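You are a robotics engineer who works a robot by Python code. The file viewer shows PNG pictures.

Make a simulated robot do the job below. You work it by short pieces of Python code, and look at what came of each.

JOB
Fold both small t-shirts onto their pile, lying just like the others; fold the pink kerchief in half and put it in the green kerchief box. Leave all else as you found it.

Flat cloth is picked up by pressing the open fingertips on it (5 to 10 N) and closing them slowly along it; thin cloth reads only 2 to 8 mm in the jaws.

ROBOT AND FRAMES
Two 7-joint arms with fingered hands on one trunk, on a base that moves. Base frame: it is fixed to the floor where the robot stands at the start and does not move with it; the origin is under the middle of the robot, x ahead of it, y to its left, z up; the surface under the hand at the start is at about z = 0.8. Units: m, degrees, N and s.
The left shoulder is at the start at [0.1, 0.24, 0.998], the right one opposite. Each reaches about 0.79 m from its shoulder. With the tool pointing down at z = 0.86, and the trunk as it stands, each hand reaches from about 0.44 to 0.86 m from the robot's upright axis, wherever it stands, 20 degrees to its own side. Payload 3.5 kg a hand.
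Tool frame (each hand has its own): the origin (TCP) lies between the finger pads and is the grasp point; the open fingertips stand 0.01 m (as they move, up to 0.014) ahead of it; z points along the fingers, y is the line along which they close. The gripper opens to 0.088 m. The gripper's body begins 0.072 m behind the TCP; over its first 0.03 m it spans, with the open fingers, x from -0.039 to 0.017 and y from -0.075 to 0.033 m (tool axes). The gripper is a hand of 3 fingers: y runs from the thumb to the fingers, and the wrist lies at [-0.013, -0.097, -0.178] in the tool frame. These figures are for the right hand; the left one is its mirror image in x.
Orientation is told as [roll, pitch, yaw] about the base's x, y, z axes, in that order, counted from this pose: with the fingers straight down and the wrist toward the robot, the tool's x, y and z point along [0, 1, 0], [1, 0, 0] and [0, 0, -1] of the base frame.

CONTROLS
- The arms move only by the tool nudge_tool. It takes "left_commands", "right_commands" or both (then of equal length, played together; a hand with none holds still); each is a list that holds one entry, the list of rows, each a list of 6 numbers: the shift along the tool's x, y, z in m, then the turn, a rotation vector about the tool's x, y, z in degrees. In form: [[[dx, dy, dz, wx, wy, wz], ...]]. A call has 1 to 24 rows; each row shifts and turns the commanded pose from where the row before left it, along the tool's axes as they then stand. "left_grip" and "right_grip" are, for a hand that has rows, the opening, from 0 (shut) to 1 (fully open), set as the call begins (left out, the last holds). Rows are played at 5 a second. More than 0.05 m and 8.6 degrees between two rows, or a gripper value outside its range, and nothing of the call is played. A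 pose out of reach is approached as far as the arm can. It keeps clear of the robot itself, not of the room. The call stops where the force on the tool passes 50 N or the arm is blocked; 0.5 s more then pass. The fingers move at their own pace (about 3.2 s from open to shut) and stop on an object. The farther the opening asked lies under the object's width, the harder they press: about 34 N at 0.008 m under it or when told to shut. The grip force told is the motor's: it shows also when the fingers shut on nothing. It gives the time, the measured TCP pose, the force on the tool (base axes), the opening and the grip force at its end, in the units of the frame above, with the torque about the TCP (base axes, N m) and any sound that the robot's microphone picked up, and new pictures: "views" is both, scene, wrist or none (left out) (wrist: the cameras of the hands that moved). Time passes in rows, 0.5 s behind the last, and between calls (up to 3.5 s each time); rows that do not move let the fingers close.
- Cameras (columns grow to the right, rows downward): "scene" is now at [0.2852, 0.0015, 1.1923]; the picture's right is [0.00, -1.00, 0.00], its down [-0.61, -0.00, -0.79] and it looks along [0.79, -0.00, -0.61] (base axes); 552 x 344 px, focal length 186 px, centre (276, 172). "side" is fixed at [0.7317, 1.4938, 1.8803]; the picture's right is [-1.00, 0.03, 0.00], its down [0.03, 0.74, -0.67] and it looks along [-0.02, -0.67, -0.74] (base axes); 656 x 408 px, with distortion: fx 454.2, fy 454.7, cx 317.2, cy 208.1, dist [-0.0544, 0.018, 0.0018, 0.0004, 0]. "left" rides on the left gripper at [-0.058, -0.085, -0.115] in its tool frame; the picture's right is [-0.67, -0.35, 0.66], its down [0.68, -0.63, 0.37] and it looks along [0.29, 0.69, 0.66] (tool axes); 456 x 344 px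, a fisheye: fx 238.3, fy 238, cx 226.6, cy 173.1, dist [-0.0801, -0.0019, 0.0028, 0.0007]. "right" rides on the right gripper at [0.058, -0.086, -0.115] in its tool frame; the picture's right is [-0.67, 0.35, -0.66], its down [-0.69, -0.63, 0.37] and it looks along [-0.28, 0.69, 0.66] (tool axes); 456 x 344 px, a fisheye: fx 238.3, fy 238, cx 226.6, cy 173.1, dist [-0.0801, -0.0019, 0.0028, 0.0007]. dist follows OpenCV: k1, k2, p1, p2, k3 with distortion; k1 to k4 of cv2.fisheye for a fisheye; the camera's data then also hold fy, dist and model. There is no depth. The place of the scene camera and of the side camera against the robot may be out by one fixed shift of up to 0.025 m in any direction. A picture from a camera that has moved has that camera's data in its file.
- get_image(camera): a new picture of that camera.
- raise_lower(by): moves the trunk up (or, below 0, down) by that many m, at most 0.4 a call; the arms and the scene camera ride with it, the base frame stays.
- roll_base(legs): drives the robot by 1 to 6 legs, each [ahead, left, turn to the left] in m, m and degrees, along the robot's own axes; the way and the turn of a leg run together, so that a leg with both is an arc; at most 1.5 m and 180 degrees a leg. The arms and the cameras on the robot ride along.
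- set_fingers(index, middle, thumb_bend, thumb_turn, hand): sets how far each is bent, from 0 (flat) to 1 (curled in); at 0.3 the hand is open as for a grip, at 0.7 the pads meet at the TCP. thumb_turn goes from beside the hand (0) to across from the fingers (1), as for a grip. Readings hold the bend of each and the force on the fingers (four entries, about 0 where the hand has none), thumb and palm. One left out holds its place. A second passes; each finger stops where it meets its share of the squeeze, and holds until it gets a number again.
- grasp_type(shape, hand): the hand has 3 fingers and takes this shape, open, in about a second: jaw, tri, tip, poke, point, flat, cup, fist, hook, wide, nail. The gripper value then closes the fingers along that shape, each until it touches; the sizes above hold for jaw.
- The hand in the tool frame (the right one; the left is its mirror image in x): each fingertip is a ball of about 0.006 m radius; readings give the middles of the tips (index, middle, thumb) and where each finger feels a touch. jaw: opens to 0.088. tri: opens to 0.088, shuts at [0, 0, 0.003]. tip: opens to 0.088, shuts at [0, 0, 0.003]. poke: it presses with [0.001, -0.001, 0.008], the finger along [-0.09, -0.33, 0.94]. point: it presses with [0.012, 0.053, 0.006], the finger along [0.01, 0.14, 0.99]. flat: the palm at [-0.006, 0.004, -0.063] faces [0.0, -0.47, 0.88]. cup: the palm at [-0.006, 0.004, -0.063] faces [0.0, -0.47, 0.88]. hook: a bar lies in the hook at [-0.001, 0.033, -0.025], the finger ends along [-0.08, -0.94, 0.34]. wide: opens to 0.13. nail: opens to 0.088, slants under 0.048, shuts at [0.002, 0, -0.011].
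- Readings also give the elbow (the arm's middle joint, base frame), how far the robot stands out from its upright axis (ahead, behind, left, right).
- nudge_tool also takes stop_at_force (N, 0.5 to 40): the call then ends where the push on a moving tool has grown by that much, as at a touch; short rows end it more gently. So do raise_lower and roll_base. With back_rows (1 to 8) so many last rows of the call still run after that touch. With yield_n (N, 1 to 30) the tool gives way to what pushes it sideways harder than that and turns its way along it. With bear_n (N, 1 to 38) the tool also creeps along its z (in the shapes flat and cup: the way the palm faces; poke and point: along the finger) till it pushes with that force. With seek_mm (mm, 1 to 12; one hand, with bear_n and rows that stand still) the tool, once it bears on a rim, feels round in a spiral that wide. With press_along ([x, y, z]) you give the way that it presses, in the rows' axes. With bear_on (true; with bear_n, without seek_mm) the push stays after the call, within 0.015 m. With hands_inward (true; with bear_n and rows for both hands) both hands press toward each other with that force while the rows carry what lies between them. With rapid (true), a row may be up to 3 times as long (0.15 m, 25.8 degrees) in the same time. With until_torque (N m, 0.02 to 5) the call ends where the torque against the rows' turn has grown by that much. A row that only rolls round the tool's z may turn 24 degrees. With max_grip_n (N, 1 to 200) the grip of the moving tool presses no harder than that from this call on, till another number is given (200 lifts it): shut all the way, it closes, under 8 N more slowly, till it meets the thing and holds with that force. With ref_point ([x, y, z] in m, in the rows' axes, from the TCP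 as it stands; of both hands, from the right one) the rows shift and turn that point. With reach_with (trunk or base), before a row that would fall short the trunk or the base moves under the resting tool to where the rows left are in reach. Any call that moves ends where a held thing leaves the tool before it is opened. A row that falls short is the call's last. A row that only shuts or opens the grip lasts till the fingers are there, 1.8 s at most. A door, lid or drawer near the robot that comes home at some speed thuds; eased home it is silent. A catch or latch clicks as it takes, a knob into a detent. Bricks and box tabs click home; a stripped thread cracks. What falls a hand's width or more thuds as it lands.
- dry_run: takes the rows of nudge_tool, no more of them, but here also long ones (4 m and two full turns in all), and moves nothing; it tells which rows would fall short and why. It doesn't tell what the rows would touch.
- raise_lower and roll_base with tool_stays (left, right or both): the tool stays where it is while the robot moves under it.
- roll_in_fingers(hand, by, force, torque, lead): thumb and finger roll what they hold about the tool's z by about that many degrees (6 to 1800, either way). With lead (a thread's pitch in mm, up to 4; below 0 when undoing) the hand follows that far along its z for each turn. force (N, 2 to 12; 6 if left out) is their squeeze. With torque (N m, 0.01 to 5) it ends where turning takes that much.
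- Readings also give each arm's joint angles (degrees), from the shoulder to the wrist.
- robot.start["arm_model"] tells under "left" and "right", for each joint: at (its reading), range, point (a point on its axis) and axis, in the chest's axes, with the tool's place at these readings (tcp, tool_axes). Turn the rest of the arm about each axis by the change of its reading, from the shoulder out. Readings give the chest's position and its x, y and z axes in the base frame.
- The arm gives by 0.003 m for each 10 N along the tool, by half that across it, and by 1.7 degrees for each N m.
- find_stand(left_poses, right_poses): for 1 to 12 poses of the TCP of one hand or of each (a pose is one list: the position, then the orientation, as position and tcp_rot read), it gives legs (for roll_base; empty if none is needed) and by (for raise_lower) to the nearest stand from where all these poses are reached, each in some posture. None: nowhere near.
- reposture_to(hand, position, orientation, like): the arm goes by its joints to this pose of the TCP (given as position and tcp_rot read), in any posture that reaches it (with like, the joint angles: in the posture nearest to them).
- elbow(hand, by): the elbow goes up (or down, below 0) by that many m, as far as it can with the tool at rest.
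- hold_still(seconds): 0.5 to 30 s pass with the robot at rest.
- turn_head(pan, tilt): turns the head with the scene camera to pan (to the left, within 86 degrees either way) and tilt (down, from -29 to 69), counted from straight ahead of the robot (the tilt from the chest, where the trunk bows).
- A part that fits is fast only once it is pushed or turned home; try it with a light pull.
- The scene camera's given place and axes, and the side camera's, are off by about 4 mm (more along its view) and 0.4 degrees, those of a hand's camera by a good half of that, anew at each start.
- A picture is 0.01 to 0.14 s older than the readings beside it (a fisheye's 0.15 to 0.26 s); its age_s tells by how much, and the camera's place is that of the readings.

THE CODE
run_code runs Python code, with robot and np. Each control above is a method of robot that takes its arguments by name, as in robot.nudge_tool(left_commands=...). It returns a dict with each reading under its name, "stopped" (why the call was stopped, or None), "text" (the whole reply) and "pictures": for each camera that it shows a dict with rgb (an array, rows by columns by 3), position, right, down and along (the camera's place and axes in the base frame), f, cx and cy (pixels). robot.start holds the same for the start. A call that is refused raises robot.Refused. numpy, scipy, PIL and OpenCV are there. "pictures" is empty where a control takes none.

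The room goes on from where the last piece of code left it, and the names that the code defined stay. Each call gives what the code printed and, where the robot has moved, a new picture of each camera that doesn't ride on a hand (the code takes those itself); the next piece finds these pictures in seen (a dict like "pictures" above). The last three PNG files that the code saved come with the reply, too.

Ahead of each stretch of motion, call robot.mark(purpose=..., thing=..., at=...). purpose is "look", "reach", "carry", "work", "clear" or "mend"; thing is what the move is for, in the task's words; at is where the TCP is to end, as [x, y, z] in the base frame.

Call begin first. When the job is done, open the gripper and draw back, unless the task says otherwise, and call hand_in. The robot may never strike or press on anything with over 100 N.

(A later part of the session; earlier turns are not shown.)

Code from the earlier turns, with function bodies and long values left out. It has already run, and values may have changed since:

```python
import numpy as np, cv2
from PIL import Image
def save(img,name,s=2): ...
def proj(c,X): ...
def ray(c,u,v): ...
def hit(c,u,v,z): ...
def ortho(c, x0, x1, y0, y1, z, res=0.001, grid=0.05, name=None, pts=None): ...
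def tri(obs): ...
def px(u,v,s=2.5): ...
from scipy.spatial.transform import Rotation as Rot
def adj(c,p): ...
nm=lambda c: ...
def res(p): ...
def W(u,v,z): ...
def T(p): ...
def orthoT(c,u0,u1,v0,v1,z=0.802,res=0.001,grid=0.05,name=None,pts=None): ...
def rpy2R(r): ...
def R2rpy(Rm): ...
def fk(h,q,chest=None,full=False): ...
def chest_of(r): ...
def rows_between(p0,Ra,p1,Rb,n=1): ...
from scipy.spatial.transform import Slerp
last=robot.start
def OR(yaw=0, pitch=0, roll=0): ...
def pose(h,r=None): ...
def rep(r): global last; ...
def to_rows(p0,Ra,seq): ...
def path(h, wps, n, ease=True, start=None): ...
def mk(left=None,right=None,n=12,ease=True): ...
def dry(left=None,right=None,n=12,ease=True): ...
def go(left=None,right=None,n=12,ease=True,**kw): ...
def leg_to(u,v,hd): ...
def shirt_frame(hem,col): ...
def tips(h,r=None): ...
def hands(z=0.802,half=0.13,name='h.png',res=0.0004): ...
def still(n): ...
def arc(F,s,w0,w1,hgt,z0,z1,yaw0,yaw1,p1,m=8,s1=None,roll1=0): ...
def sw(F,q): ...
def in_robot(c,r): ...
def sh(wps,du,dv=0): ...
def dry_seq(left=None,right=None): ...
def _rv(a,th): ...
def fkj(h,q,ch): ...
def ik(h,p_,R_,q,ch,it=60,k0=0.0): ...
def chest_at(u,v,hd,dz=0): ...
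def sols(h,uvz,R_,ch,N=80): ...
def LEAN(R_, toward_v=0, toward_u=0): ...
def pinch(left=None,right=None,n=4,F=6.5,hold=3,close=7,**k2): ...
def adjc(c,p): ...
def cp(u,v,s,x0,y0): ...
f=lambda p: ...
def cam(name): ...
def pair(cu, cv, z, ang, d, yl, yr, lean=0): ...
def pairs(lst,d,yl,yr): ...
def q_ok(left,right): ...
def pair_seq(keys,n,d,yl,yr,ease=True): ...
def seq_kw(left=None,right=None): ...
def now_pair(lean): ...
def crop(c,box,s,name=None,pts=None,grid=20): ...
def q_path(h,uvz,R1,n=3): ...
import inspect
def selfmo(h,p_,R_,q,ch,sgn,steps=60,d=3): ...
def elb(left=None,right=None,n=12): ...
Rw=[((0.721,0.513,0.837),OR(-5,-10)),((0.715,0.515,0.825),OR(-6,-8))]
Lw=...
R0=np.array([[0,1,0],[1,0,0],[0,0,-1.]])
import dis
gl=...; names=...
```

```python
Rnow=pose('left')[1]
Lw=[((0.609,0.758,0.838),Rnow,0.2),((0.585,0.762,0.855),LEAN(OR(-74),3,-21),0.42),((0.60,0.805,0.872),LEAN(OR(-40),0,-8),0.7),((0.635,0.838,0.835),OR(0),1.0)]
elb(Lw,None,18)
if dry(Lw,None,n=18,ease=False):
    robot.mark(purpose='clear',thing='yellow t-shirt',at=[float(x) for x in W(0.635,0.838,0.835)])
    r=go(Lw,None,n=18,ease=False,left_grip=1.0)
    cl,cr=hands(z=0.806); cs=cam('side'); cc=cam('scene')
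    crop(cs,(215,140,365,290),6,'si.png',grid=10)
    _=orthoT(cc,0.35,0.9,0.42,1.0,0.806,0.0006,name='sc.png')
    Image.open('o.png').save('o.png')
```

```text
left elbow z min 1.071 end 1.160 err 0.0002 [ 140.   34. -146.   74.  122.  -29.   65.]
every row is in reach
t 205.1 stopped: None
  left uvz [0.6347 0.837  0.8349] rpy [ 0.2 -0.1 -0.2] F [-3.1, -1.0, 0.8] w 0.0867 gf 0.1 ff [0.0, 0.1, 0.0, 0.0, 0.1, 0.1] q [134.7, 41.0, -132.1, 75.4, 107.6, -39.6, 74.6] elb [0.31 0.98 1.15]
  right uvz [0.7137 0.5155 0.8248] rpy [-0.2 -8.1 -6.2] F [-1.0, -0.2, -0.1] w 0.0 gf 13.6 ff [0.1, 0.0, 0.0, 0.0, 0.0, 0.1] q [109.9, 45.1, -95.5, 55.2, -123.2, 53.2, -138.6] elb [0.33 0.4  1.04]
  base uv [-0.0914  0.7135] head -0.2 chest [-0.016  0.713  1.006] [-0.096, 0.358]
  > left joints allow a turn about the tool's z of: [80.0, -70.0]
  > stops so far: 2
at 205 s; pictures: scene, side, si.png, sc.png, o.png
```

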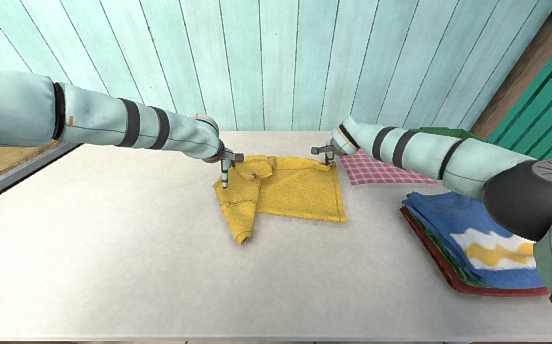

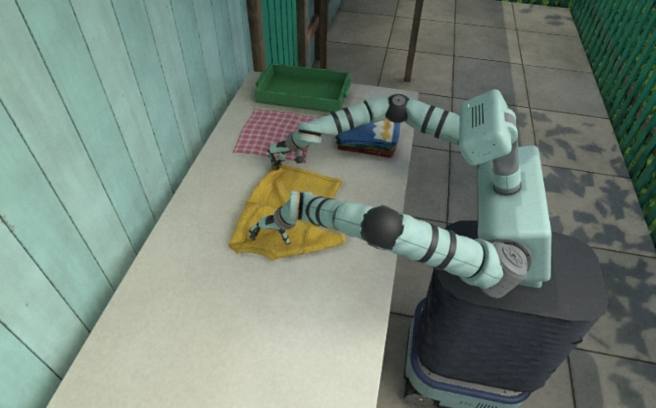

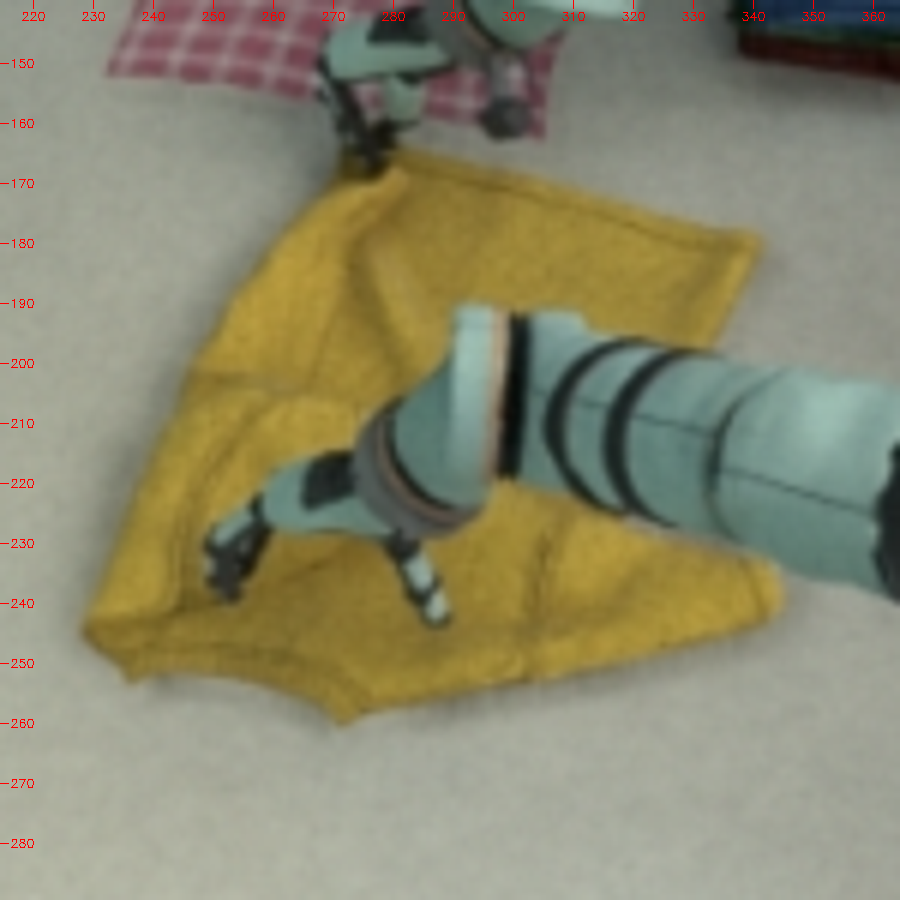

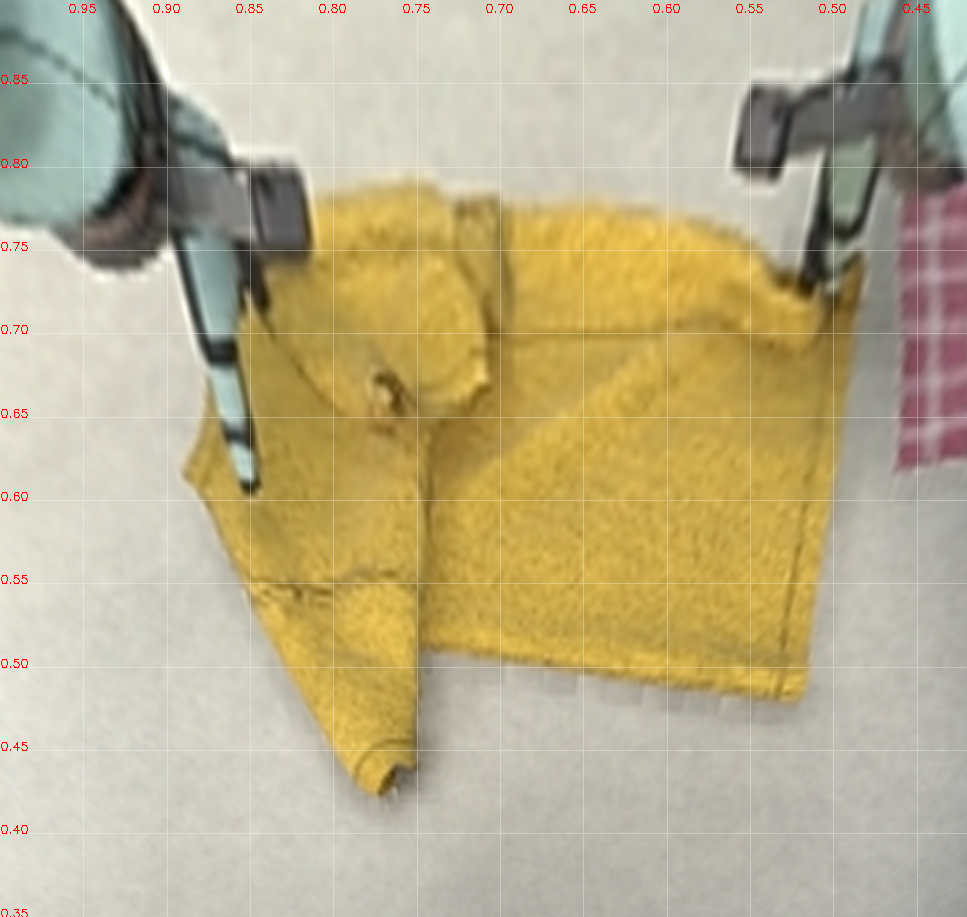

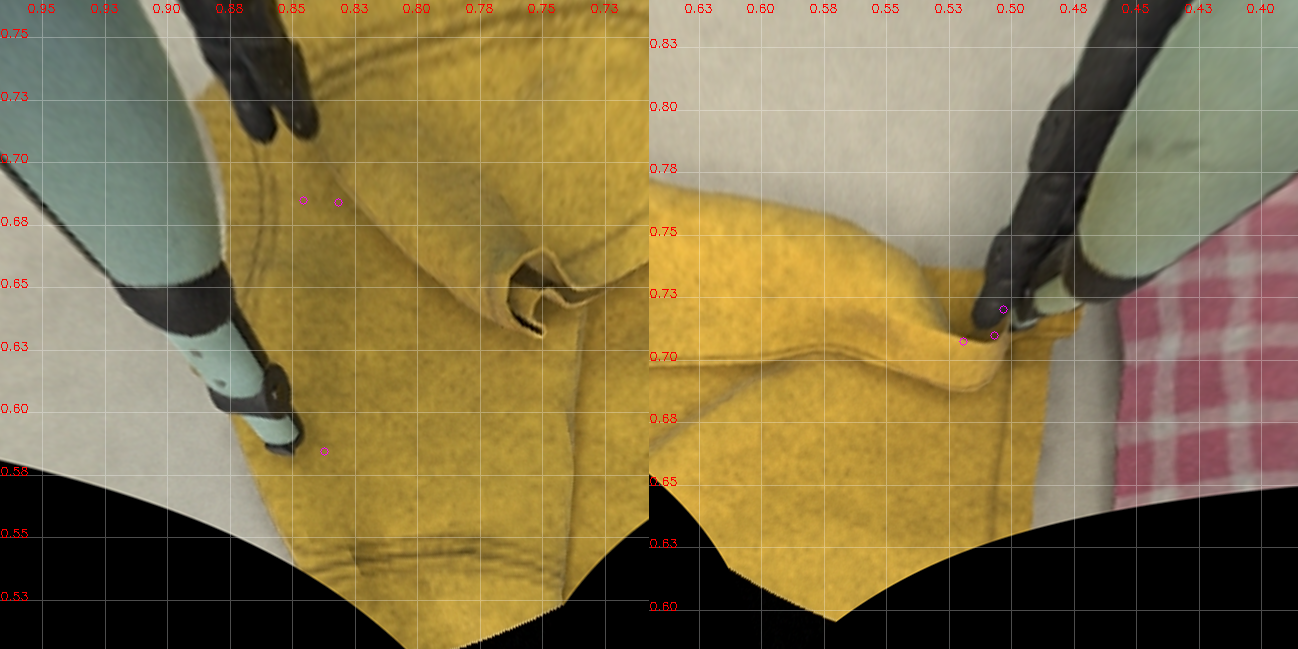

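```python
robot.mark(purpose='mend',thing='yellow t-shirt',at=[float(x) for x in W(0.632,0.902,0.81)])
kw=mk([((0.632,0.837,0.82),OR(0))],[((0.7137,0.5155,0.821),OR(-6,-8))],n=2)
for k in kw: kw[k][0]+=still(3)[0]
r=rep(robot.nudge_tool(**kw,bear_n=5.5))
if min(r['left_force'][2],r['right_force'][2])<3.5:
    r=rep(robot.nudge_tool(left_commands=still(3),right_commands=still(3),bear_n=5.5))
pL=T(pose('left')[0])
kw=mk([((pL[0],pL[1]+0.064,pL[2]),OR(-4))],None,n=7); kw['right_commands']=still(7)
r=rep(robot.nudge_tool(**kw,bear_n=5.5))
cl,cr=hands(z=0.806); cs=cam('side'); cc=cam('scene')
crop(cs,(205,150,365,300),6,'si.png',grid=10)
_=orthoT(cc,0.35,0.9,0.42,1.0,0.806,0.0006,name='sc.png')
Image.open('o.png').save('o.png')
```

```text
t 206.6 stopped: None
  left uvz [0.6316 0.838  0.8181] rpy [ 0.2 -0.1 -0.2] F [-2.7, -1.1, 0.8] w 0.0867 gf 0.1 ff [0.0, 0.0, 0.0, 0.0, 0.0, 0.0] q [133.6, 40.3, -133.2, 76.3, 104.3, -37.5, 77.4] elb [0.32 0.98 1.14]
  right uvz [0.7134 0.5158 0.817 ] rpy [ 0.2 -8.  -5.9] F [-1.3, 0.3, 1.8] w 0.0 gf 13.9 ff [0.1, 0.0, 0.0, 0.1, 0.0, 0.0] q [109.0, 44.8, -95.2, 54.9, -123.0, 52.1, -138.5] elb [0.33 0.4  1.04]
  base uv [-0.0914  0.7135] head -0.2 chest [-0.016  0.713  1.006] [-0.096, 0.358]
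  > left joints allow a turn about the tool's z of: [80.0, -70.0]
  > right joints allow a turn about the tool's z of: [40.0, -20.0]
  > stops so far: 2
t 207.5 stopped: None
  left uvz [0.6324 0.8374 0.8124] rpy [ 0.2 -0.1 -0.2] F [-2.4, -1.6, 1.3] w 0.0867 gf 0.0 ff [0.0, 0.0, 0.0, 0.1, 0.1, 0.1] q [132.9, 39.9, -133.3, 75.8, 103.7, -37.1, 77.8] elb [0.32 0.98 1.14]
  right uvz [0.714  0.5157 0.816 ] rpy [ 0.2 -8.1 -5.9] F [-1.1, 0.5, 3.9] w 0.0 gf 14.4 ff [0.0, 0.0, 0.0, 0.0, 0.0, 0.1] q [108.9, 44.6, -95.2, 54.5, -122.9, 51.9, -138.6] elb [0.33 0.4  1.04]
  base uv [-0.0914  0.7135] head -0.2 chest [-0.017  0.713  1.006] [-0.096, 0.358]
  > left joints allow a turn about the tool's z of: [80.0, -70.0]
  > right joints allow a turn about the tool's z of: [40.0, -20.0]
  > stops so far: 2
t 209.3 stopped: None
  left uvz [0.6318 0.9014 0.8083] rpy [-0.3 -0.3 -4. ] F [-4.6, -2.0, 7.3] w 0.0867 gf 0.0 ff [0.0, 0.1, 0.1, 0.0, 0.1, 0.0] q [129.7, 50.4, -131.2, 78.6, 101.1, -32.7, 65.6] elb [0.31 1.04 1.13]
  right uvz [0.7137 0.5156 0.8155] rpy [ 0.1 -8.1 -5.8] F [-1.0, 0.5, 4.2] w 0.0 gf 13.9 ff [0.0, 0.0, 0.0, 0.0, 0.0, 0.1] q [108.7, 44.4, -95.1, 54.1, -122.9, 51.7, -138.8] elb [0.33 0.4  1.03]
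  base uv [-0.0913  0.7134] head -0.2 chest [-0.018  0.713  1.006] [-0.096, 0.358]
  > left joints allow a turn about the tool's z of: [70.0, -90.0]
  > right joints allow a turn about the tool's z of: [40.0, -20.0]
  > stops so far: 2
at 210 s; pictures: scene, side, si.png, sc.png, o.png
```

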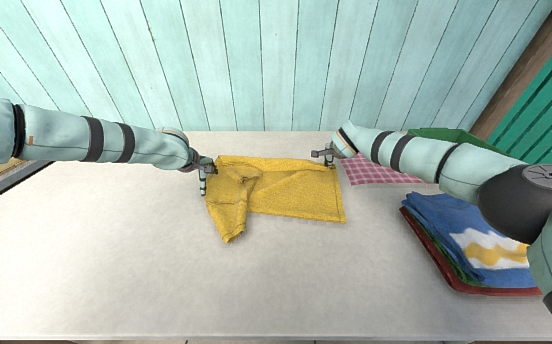

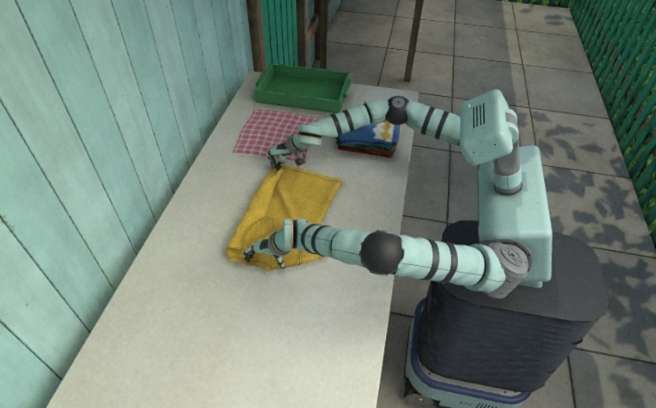

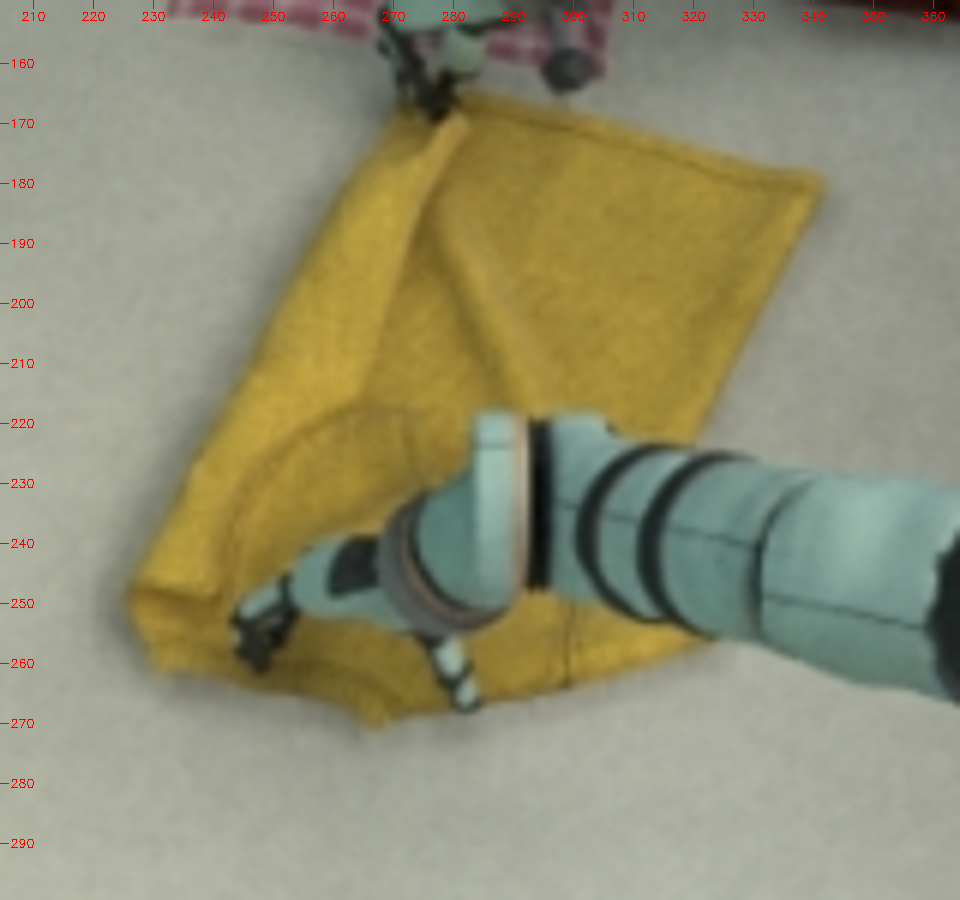

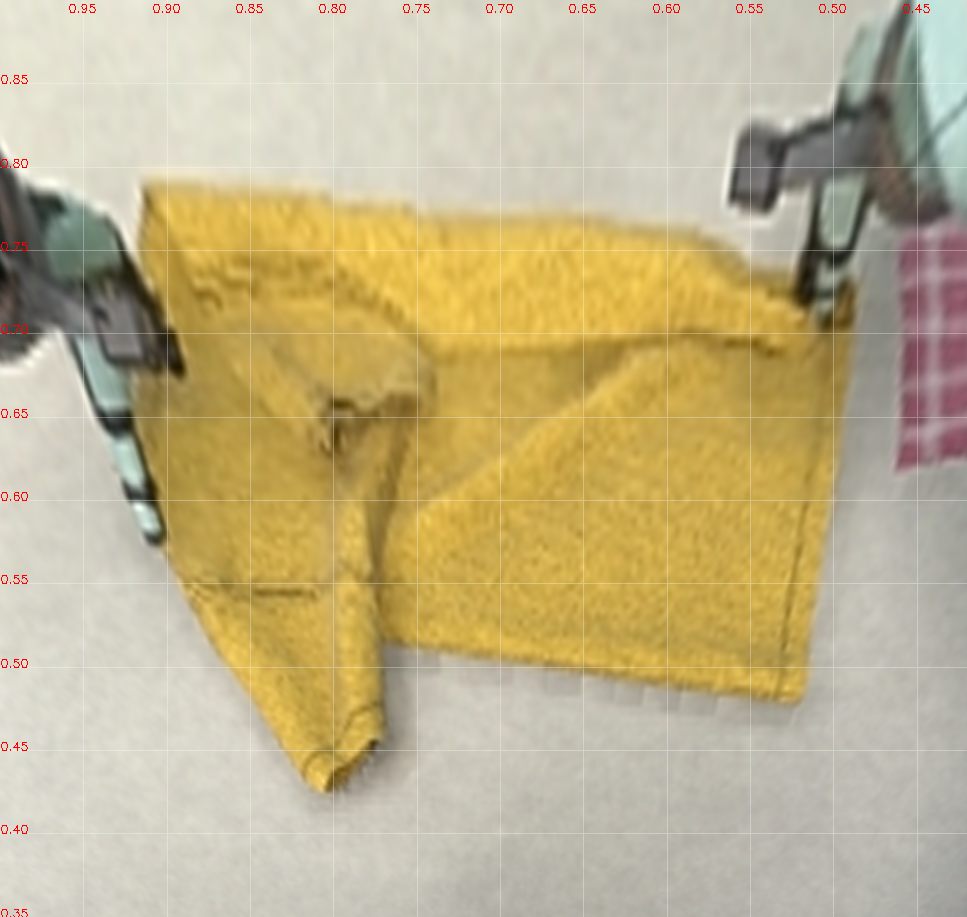

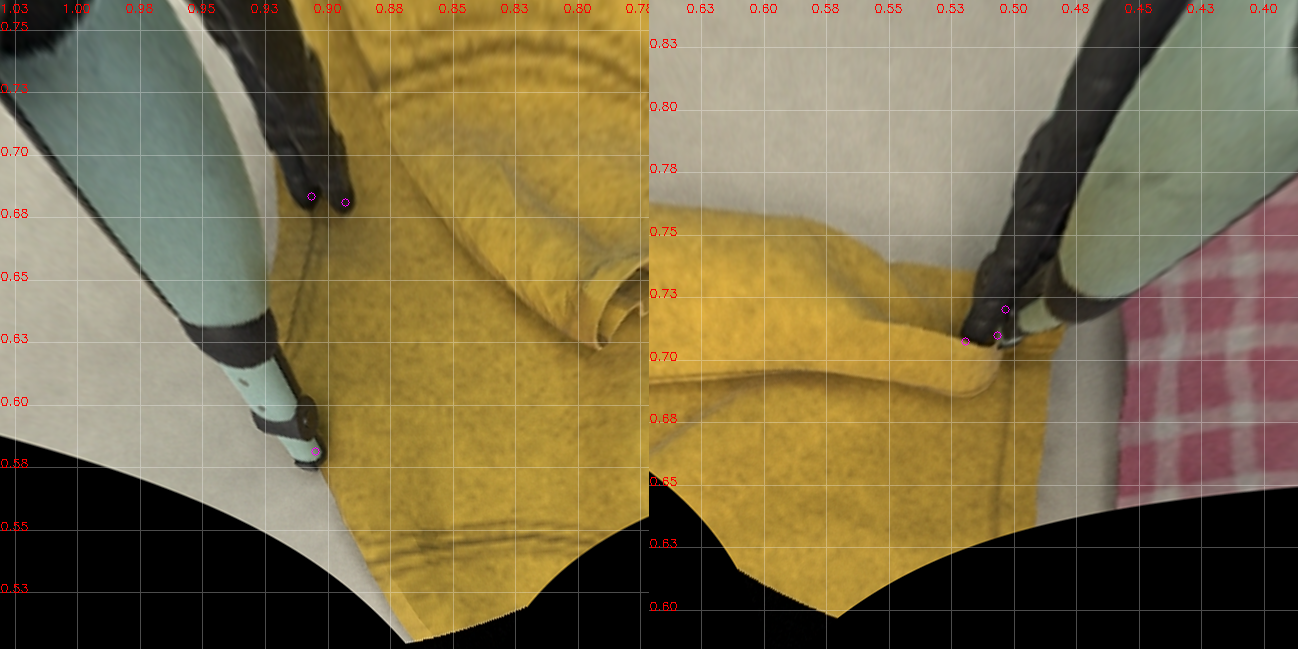

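```python
pL=T(pose('left')[0])
robot.mark(purpose='mend',thing='yellow t-shirt',at=[float(x) for x in W(pL[0]-0.003,pL[1]+0.023,pL[2])])
kw=mk([((pL[0]-0.003,pL[1]+0.023,pL[2]),OR(-13))],None,n=3); kw['right_commands']=still(3)
r=rep(robot.nudge_tool(**kw,bear_n=6))
cl,cr=hands(z=0.806); cs=cam('side'); cc=cam('scene')
crop(cs,(205,150,365,300),6,'si.png',grid=10)
_=orthoT(cc,0.35,0.9,0.42,1.0,0.806,0.0006,name='sc.png')
Image.open('o.png').save('o.png')
```

```text
t 210.7 stopped: None
  left uvz [0.629  0.9241 0.8085] rpy [  0.   -0.3 -13. ] F [-1.2, -5.8, 3.8] w 0.0864 gf 0.1 ff [0.0, 0.0, 0.0, 0.0, 0.0, 0.1] q [125.2, 57.0, -124.3, 78.4, 106.6, -31.7, 44.8] elb [0.3  1.07 1.11]
  right uvz [0.7141 0.5157 0.8154] rpy [ 0.1 -8.1 -5.8] F [-1.8, 0.4, 4.5] w 0.0 gf 13.5 ff [0.1, 0.0, 0.0, 0.1, 0.0, 0.0] q [108.7, 44.3, -95.1, 53.9, -122.8, 51.7, -138.9] elb [0.33 0.4  1.03]
  base uv [-0.0914  0.7135] head -0.2 chest [-0.018  0.713  1.006] [-0.096, 0.358]
  > left joints allow a turn about the tool's z of: [60.0, -100.0]
  > right joints allow a turn about the tool's z of: [40.0, -20.0]
  > stops so far: 2
at 211 s; pictures: scene, side, si.png, sc.png, o.png
```

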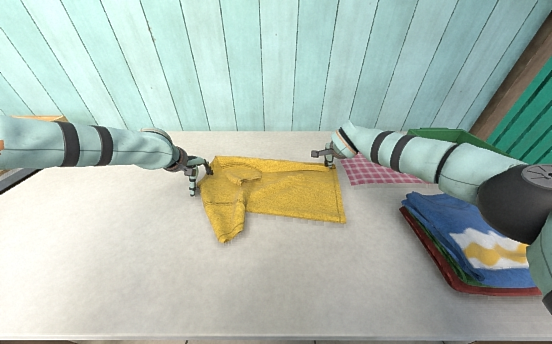

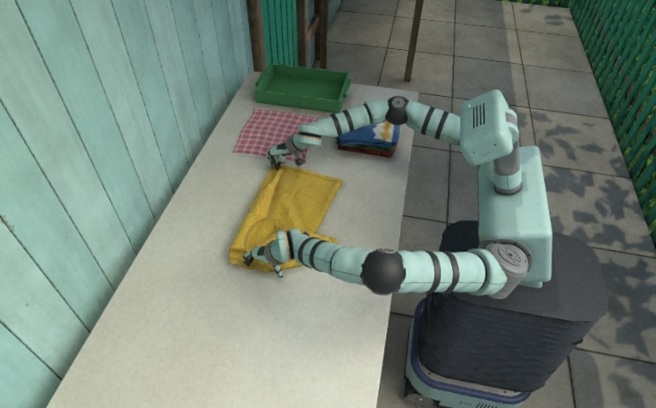

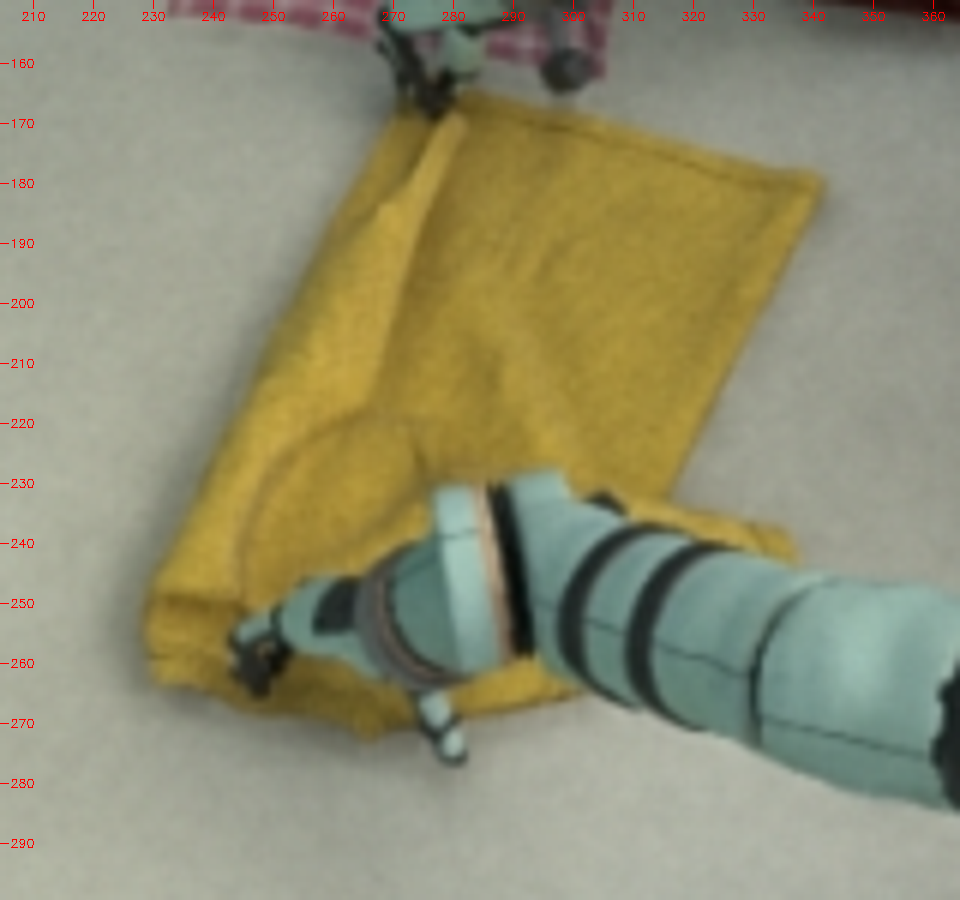

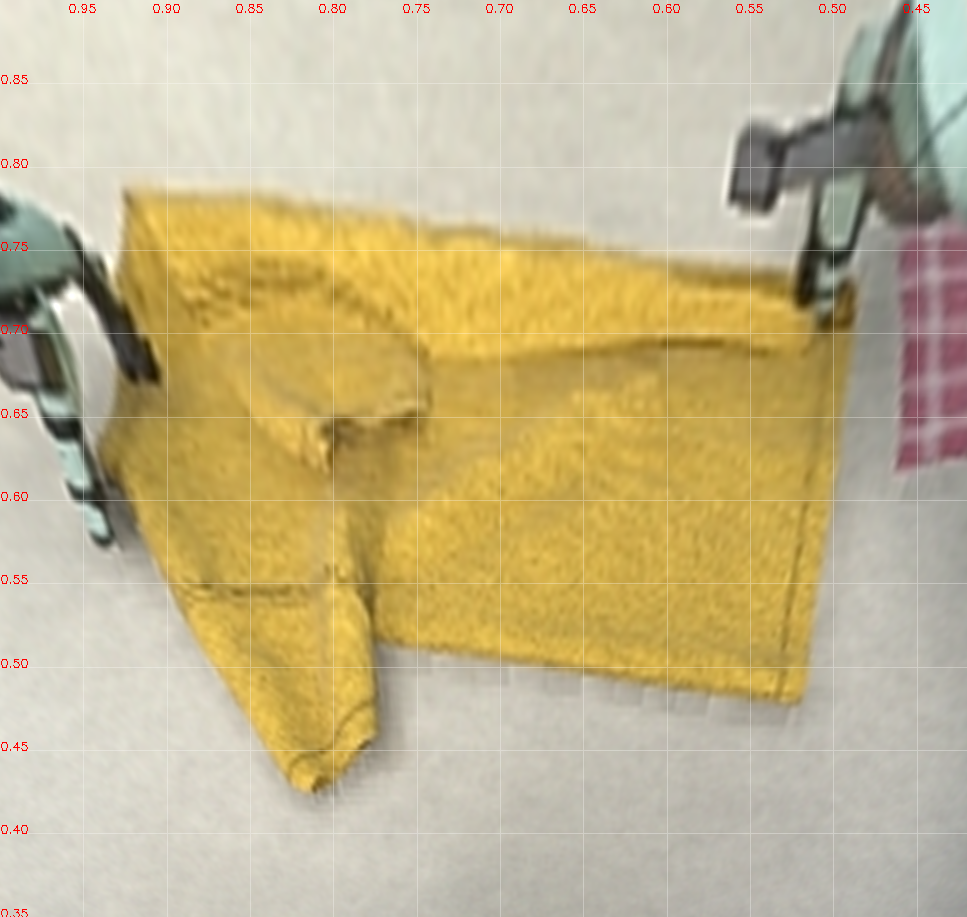

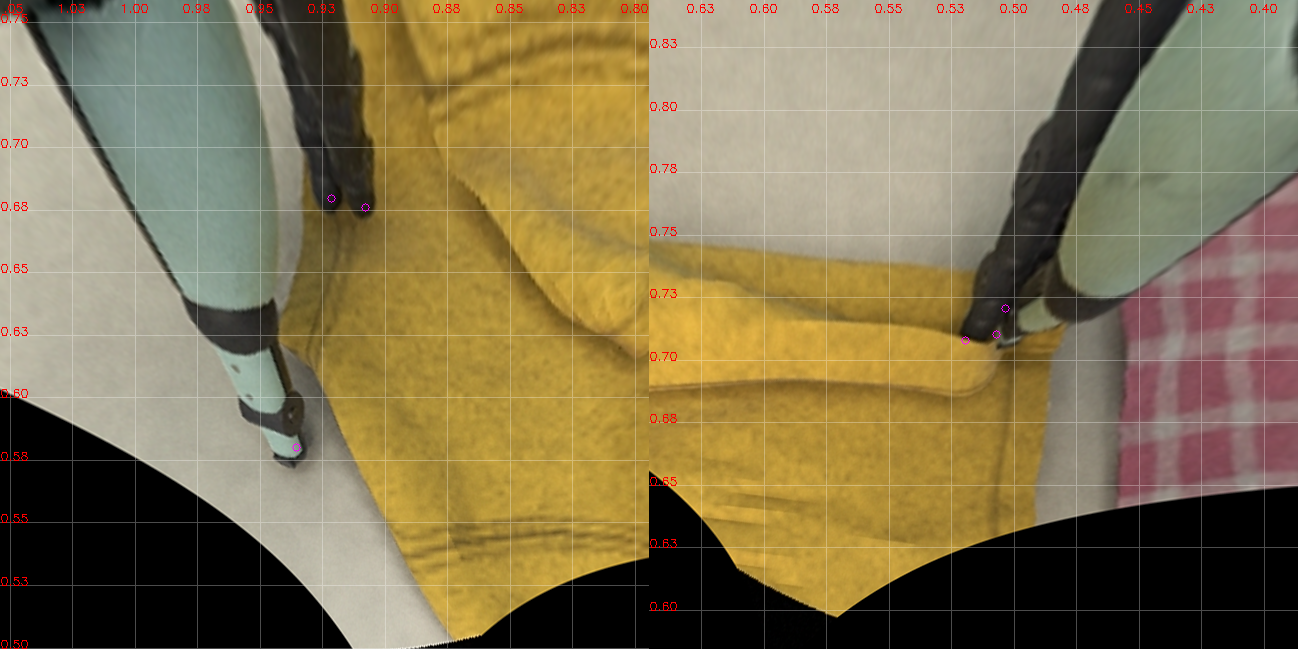

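```python
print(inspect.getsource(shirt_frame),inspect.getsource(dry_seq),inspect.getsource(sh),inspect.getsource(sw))
chn=chest_at(0.015,0.63,0)
qL=np.array(last['left_joint angles']); qR=np.array(last['right_joint angles'])
def chain(h,q,poses,ch,k0=3):
    pp=None
    for uvz,R_ in poses:
        if pp is not None:
            sl=Slerp([0,1],Rot.from_matrix([pp[1],R_]))
            for t_ in np.linspace(0.1,0.9,9): q,e,Pp=ik(h,W(*(np.array(pp[0])*(1-t_)+np.array(uvz)*t_)),sl(t_).as_matrix(),q,ch,k0=k0)
        q,e,Pp=ik(h,W(*uvz),R_,q,ch,k0=k0); pp=(uvz,R_); print(h,np.round(uvz,3),'err %.4f'%e,q.round(0),'elb',T(Pp[3]).round(2))
    return q
chain('left',qL,[((0.735,0.84,0.85),OR(-13)),((0.462,0.822,0.81),OR(15)),((0.697,0.843,0.828),OR(-15,10)),((0.712,0.527,0.81),OR(-86)),((0.715,0.63,0.945),OR(-86))],chn)
chain('right',qR,[((0.82,0.44,0.85),OR(-6,-8)),((0.512,0.537,0.81),OR(-4)),((0.602,0.531,0.826),OR(-4,50)),((0.586,0.527,0.81),OR(38)),((0.59,0.63,0.957),OR(38))],chn)
crop(cc,(190,145,355,255),7,'h.png',grid=10)
```

```text
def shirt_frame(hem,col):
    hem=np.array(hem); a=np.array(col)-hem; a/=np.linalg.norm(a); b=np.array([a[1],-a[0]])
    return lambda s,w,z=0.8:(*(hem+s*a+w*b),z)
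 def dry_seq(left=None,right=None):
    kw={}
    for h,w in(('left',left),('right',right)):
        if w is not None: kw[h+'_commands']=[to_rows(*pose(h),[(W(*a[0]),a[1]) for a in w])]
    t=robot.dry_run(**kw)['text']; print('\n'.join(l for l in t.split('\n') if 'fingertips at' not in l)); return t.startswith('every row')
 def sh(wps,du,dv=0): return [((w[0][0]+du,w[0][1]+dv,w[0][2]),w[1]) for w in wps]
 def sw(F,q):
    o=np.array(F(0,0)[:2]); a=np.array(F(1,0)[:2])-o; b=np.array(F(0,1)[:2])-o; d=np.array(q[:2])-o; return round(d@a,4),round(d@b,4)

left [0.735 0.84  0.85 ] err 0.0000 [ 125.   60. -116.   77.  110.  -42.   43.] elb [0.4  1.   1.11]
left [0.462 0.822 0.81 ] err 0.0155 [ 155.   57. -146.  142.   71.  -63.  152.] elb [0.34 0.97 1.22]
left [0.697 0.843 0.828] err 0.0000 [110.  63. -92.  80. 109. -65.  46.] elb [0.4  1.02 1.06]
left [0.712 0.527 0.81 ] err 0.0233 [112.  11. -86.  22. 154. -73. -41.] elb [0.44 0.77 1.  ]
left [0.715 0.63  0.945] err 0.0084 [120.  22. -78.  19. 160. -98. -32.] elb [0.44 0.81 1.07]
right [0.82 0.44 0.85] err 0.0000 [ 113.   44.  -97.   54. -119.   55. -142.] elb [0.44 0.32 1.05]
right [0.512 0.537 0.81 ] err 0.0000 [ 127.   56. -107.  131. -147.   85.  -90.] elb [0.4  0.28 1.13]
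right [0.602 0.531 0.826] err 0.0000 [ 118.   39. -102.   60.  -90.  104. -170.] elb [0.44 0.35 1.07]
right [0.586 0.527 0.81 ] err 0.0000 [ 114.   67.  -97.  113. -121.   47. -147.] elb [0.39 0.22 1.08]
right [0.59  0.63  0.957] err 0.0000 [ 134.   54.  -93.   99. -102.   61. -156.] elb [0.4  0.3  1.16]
at 211 s; pictures: h.png
```

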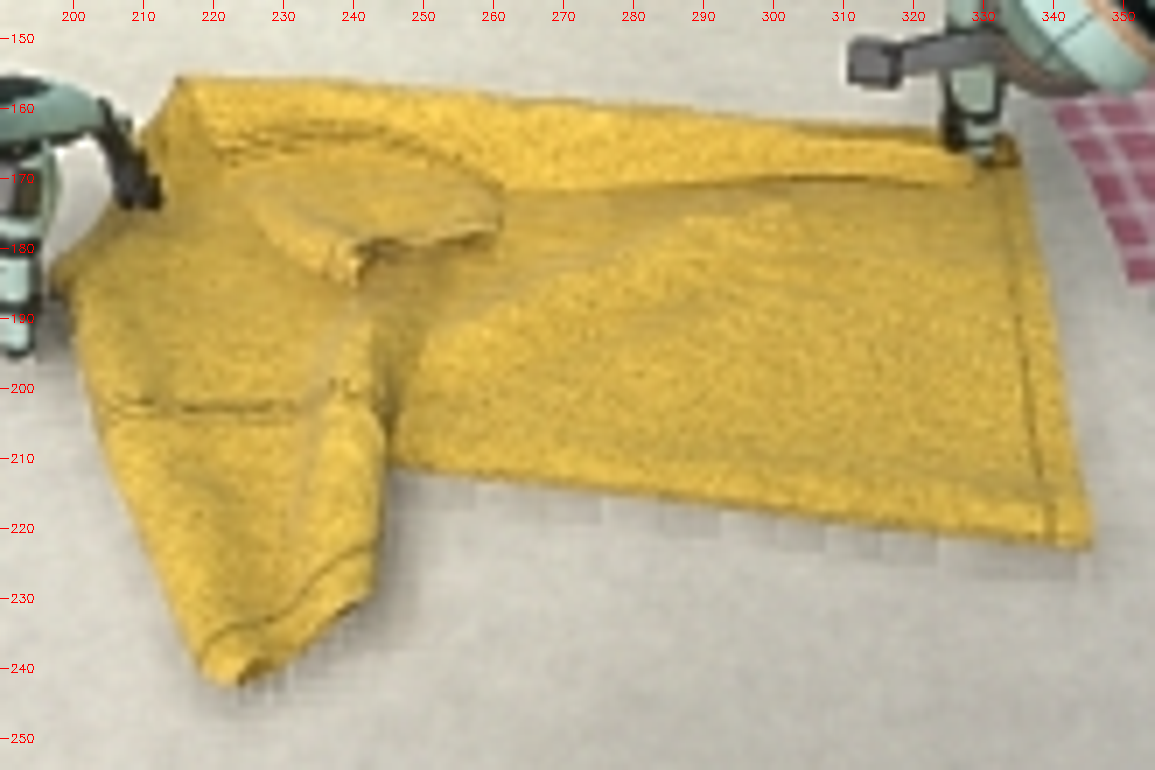

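```python
for b in [(-0.091,0.713),(-0.035,0.66)]:
    print(b); chn=chest_at(*b,0)
    chain('left',qL,[((0.629+b[0]+0.091,0.924+b[1]-0.713,0.85),OR(-13)),((0.462,0.822,0.81),OR(15)),((0.697,0.843,0.828),OR(-5,10))],chn)
    chain('right',qR,[((0.714+b[0]+0.091,0.516+b[1]-0.713,0.85),OR(-6,-8)),((0.512,0.537,0.81),OR(-4)),((0.602,0.531,0.826),OR(-4,50))],chn)
for b in [(0.02,0.56),(0.02,0.50)]:
    print(b); chn=chest_at(*b,0)
    chain('left',qL,[((0.65,0.75,0.85),OR(-13)),((0.712,0.527,0.81),OR(-86)),((0.715,0.63,0.945),OR(-86))],chn)
    chain('right',qR,[((0.6,0.45,0.85),OR(-6,-8)),((0.586,0.527,0.81),OR(38)),((0.59,0.63,0.957),OR(38))],chn)
```

```text
(-0.091, 0.713)
left [0.629 0.924 0.85 ] err 0.0000 [ 125.   60. -116.   77.  111.  -42.   42.] elb [0.29 1.08 1.11]
left [0.462 0.822 0.81 ] err 0.0000 [ 120.   56. -100.  119.   88.  -92.  138.] elb [0.31 1.07 1.1 ]
left [0.697 0.843 0.828] err 0.0064 [111.  18. -68.   5. 102. -76.  27.] elb [0.34 0.89 1.02]
right [0.714 0.516 0.85 ] err 0.0000 [ 113.   45.  -97.   54. -119.   54. -142.] elb [0.33 0.4  1.05]
right [0.512 0.537 0.81 ] err 0.0000 [ 121.   67. -107.  112. -138.   68. -110.] elb [0.28 0.31 1.1 ]
right [0.602 0.531 0.826] err 0.2878 [ 113.   61.  -80.   46. -116.  105. -165.] elb [0.3  0.33 1.08]
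(-0.035, 0.66)
left [0.685 0.871 0.85 ] err 0.0000 [ 125.   60. -116.   77.  111.  -42.   42.] elb [0.35 1.03 1.11]
left [0.462 0.822 0.81 ] err 0.0000 [ 118.   69. -100.  135.   85.  -95.  142.] elb [0.33 1.07 1.1 ]
left [0.697 0.843 0.828] err 0.0000 [104.  49. -77.  61. 102. -77.  55.] elb [0.38 1.   1.02]
right [0.77  0.463 0.85 ] err 0.0000 [ 113.   45.  -97.   54. -119.   54. -142.] elb [0.39 0.35 1.05]
right [0.512 0.537 0.81 ] err 0.0000 [ 124.   61. -107.  123. -144.   77.  -99.] elb [0.35 0.28 1.11]
right [0.602 0.531 0.826] err 0.1595 [ 124.   48. -117.   49.  -76.   93. -166.] elb [0.38 0.35 1.1 ]
(0.02, 0.56)
left [0.65 0.75 0.85] err 0.0000 [ 140.   66. -130.  104.   90.  -37.   70.] elb [0.37 0.95 1.16]
left [0.712 0.527 0.81 ] err 0.0000 [106.  16. -60.  22. 133. -86. -39.] elb [0.45 0.73 0.99]
left [0.715 0.63  0.945] err 0.0000 [ 108.   28.  -33.   32.  126. -115.  -21.] elb [0.46 0.8  1.03]
right [0.6  0.45 0.85] err 0.0000 [ 127.   59. -105.  119. -148.   82.  -98.] elb [0.4  0.2  1.13]
right [0.586 0.527 0.81 ] err 0.0000 [ 121.   55. -103.  109. -124.   46. -134.] elb [0.42 0.21 1.1 ]
right [0.59  0.63  0.957] err 0.0000 [ 136.   42.  -94.   92. -102.   61. -151.] elb [0.41 0.3  1.17]
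(0.02, 0.5)
left [0.65 0.75 0.85] err 0.0000 [ 136.   76. -128.  103.   94.  -38.   57.] elb [0.34 0.93 1.15]
left [0.712 0.527 0.81 ] err 0.0000 [101.  29. -62.  38. 135. -85. -36.] elb [0.46 0.74 0.98]
left [0.715 0.63  0.945] err 0.0000 [ 105.   35.  -34.   35.  132. -119.  -21.] elb [0.45 0.78 1.03]
right [0.6  0.45 0.85] err 0.0000 [ 129.   48. -104.  113. -146.   86.  -96.] elb [0.42 0.19 1.13]
right [0.586 0.527 0.81 ] err 0.0000 [ 124.   44. -103.  103. -124.   48. -129.] elb [0.44 0.21 1.1 ]
right [0.59  0.63  0.957] err 0.0000 [ 138.   31.  -94.   81. -101.   62. -151.] elb [0.42 0.29 1.16]
at 211 s; pictures: none, as the robot has not moved
```

```python
for b in [(0.0,0.55),(0.01,0.57)]:
    print(b); chn=chest_at(*b,0)
    chain('left',qL,[((0.629+b[0]+0.091,0.924+b[1]-0.713,0.85),OR(-13)),((0.462,0.822,0.81),OR(8)),((0.697,0.843,0.828),OR(-8,10)),((0.712,0.527,0.81),OR(-80)),((0.715,0.63,0.945),OR(-80))],chn)
    chain('right',qR,[((0.714+b[0]+0.091,0.516+b[1]-0.713,0.85),OR(-6,-8)),((0.512,0.537,0.81),OR(-4)),((0.602,0.531,0.826),OR(-4,45)),((0.586,0.527,0.81),OR(38))],chn)
```

```text
(0.0, 0.55)
left [0.72  0.761 0.85 ] err 0.0000 [ 125.   60. -116.   77.  111.  -42.   42.] elb [0.38 0.92 1.11]
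left [0.462 0.822 0.81 ] err 0.0158 [ 150.   90. -146.  139.   66.  -62.  114.] elb [0.25 1.03 1.15]
left [0.697 0.843 0.828] err 0.0000 [108.  68. -91.  73. 112. -65.  40.] elb [0.37 0.97 1.06]
left [0.712 0.527 0.81 ] err 0.0041 [109.  10. -52.   7. 127. -86. -42.] elb [0.42 0.69 1.  ]
left [0.715 0.63  0.945] err 0.0000 [ 113.   25.  -29.   18.  117. -111.  -26.] elb [0.43 0.77 1.06]
right [0.805 0.353 0.85 ] err 0.0000 [ 113.   45.  -97.   54. -119.   54. -142.] elb [0.42 0.24 1.05]
right [0.512 0.537 0.81 ] err 0.0000 [ 131.   40. -106.  118. -140.   84.  -87.] elb [0.41 0.28 1.13]
right [0.602 0.531 0.826] err 0.0000 [ 119.   26. -101.   48.  -90.  103. -166.] elb [0.43 0.34 1.06]
right [0.586 0.527 0.81 ] err 0.0000 [ 118.   52.  -99.  104. -122.   48. -140.] elb [0.41 0.21 1.08]
(0.01, 0.57)
left [0.73  0.781 0.85 ] err 0.0000 [ 125.   60. -116.   77.  111.  -42.   42.] elb [0.39 0.94 1.11]
left [0.462 0.822 0.81 ] err 0.0172 [ 150.   85. -146.  142.   65.  -63.  122.] elb [0.28 1.03 1.16]
left [0.697 0.843 0.828] err 0.0000 [109.  68. -92.  78. 110. -65.  46.] elb [0.38 0.99 1.06]
left [0.712 0.527 0.81 ] err 0.0003 [107.  11. -52.  14. 123. -84. -37.] elb [0.44 0.72 1.  ]
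left [0.715 0.63  0.945] err 0.0000 [ 109.   27.  -31.   31.  119. -110.  -18.] elb [0.45 0.8  1.04]
right [0.815 0.373 0.85 ] err 0.0000 [ 113.   45.  -97.   54. -119.   54. -142.] elb [0.43 0.26 1.05]
right [0.512 0.537 0.81 ] err 0.0000 [ 130.   44. -107.  122. -142.   85.  -87.] elb [0.42 0.28 1.13]
right [0.602 0.531 0.826] err 0.0000 [ 119.   32. -100.   57.  -91.  100. -162.] elb [0.44 0.33 1.07]
right [0.586 0.527 0.81 ] err 0.0000 [ 117.   56.  -99.  108. -123.   48. -140.] elb [0.41 0.21 1.08]
at 211 s; pictures: none, as the robot has not moved
```

```python
Fy=shirt_frame((0.647,0.498),(0.676,0.94))
bu,bv=-0.015,0.65; du,dv=-0.0914-bu,0.7135-bv
pL0=(0.461,0.822); pR0=(0.512,0.538)
print(sw(Fy,pL0),sw(Fy,pR0))
Ls=q_path('left',(pL0[0]+du,pL0[1]+dv,0.85),OR(10),3)
Rs=q_path('right',(pR0[0]+du,pR0[1]+dv,0.85),OR(-4),3)
La=[((*pL0,0.81),OR(10))]+[a[:2] for a in arc(Fy,0.345,-0.207,0.028,0.085,0.81,0.828,10,-8,10)]
Ra=[((*pR0,0.81),OR(-4))]+[a[:2] for a in arc(Fy,0.031,-0.137,-0.047,0.03,0.81,0.826,-4,-4,50)]
dry_seq(Ls+sh(La,du,dv),Rs+sh(Ra,du,dv))
```

```text
(np.float64(0.3111), np.float64(-0.2068)) (np.float64(0.0311), np.float64(-0.1373))
right hand would fall short: row 12 (row 12: joint 7 at its end (1 is at the shoulder); short by 0.008 m and 5.0 degrees; another posture of the arm reaches the last pose; with reach_with the robot looks for a place from which the rows are in reach)
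at 211 s; pictures: scene, side
```

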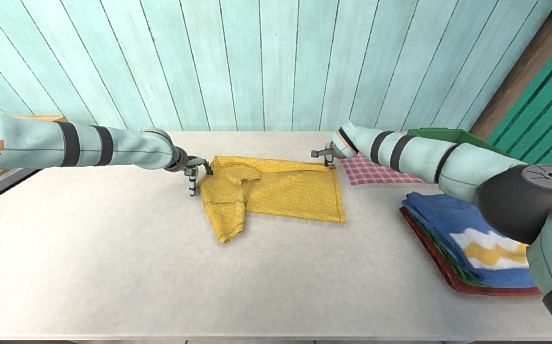

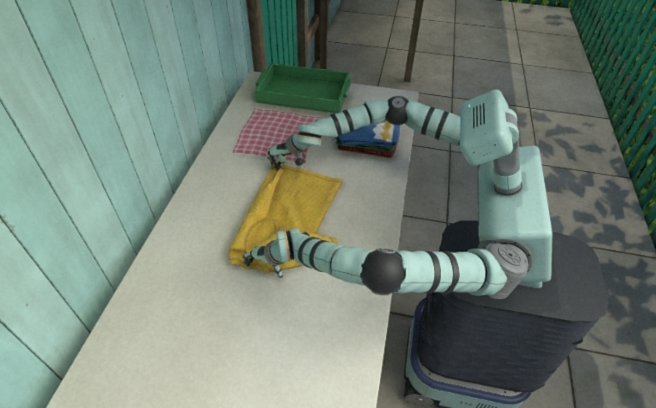

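```python
pl,pr=T(pose('left')[0]),T(pose('right')[0])
Lw=[((pl[0],pl[1],0.83),OR(-13),0.13),((0.60,0.92,0.862),OR(-10),0.35),((pL0[0]+du,pL0[1]+dv,0.86),OR(10),1.0)]
Rw=[((pr[0],pr[1],0.821),OR(-6,-8),0.13),((pr[0]-0.002,pr[1],0.826),OR(-6,-8),0.33),((pr[0]-0.02,pr[1]+0.005,0.862),OR(-6,-6),0.5),((pR0[0]+du,pR0[1]+dv,0.855),OR(-4),1.0)]
elb(Lw,Rw,16)
if dry(Lw,Rw,n=16,ease=False):
    robot.mark(purpose='reach',thing='yellow t-shirt',at=[float(x) for x in W(*pL0,0.81)])
    r=go(Lw,Rw,n=16,ease=False,left_grip=0.38,right_grip=0.38)
    if not r['stopped']:
        r=rep(robot.roll_base(legs=[leg_to(bu,bv,0)]))
    cl,cr=hands(z=0.806); cs=cam('side'); cc=cam('scene')
    crop(cs,(205,150,365,300),6,'si.png',grid=10)
    _=orthoT(cc,0.35,0.9,0.42,1.0,0.806,0.0006,name='sc.png')
    Image.open('o.png').save('o.png')
```

```text
left elbow z min 1.112 end 1.235 err 0.0002 [ 161.   63. -141.  139.   80.  -62.  136.]
right elbow z min 1.031 end 1.131 err 0.0001 [ 127.   63. -101.  126. -140.   85. -103.]
TOO FAST right 0.05189708259223821 0.7905332836969414
every row is in reach
TOO FAST right 0.05189708259223821 0.7905332836969414
Traceback (most recent call last):
  File "code107", line 8, in <module>
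    r=go(Lw,Rw,n=16,ease=False,left_grip=0.38,right_grip=0.38)
  File "code7", line 55, in go
    return rep(robot.nudge_tool(**mk(left,right,n,ease),**kw))
               ~~~~~~~~~~~~~~~~^^^^^^^^^^^^^^^^^^^^^^^^^^^^^^
Refused: row 16 steps farther than a row can; nothing moved
at 211 s; pictures: scene, side
```

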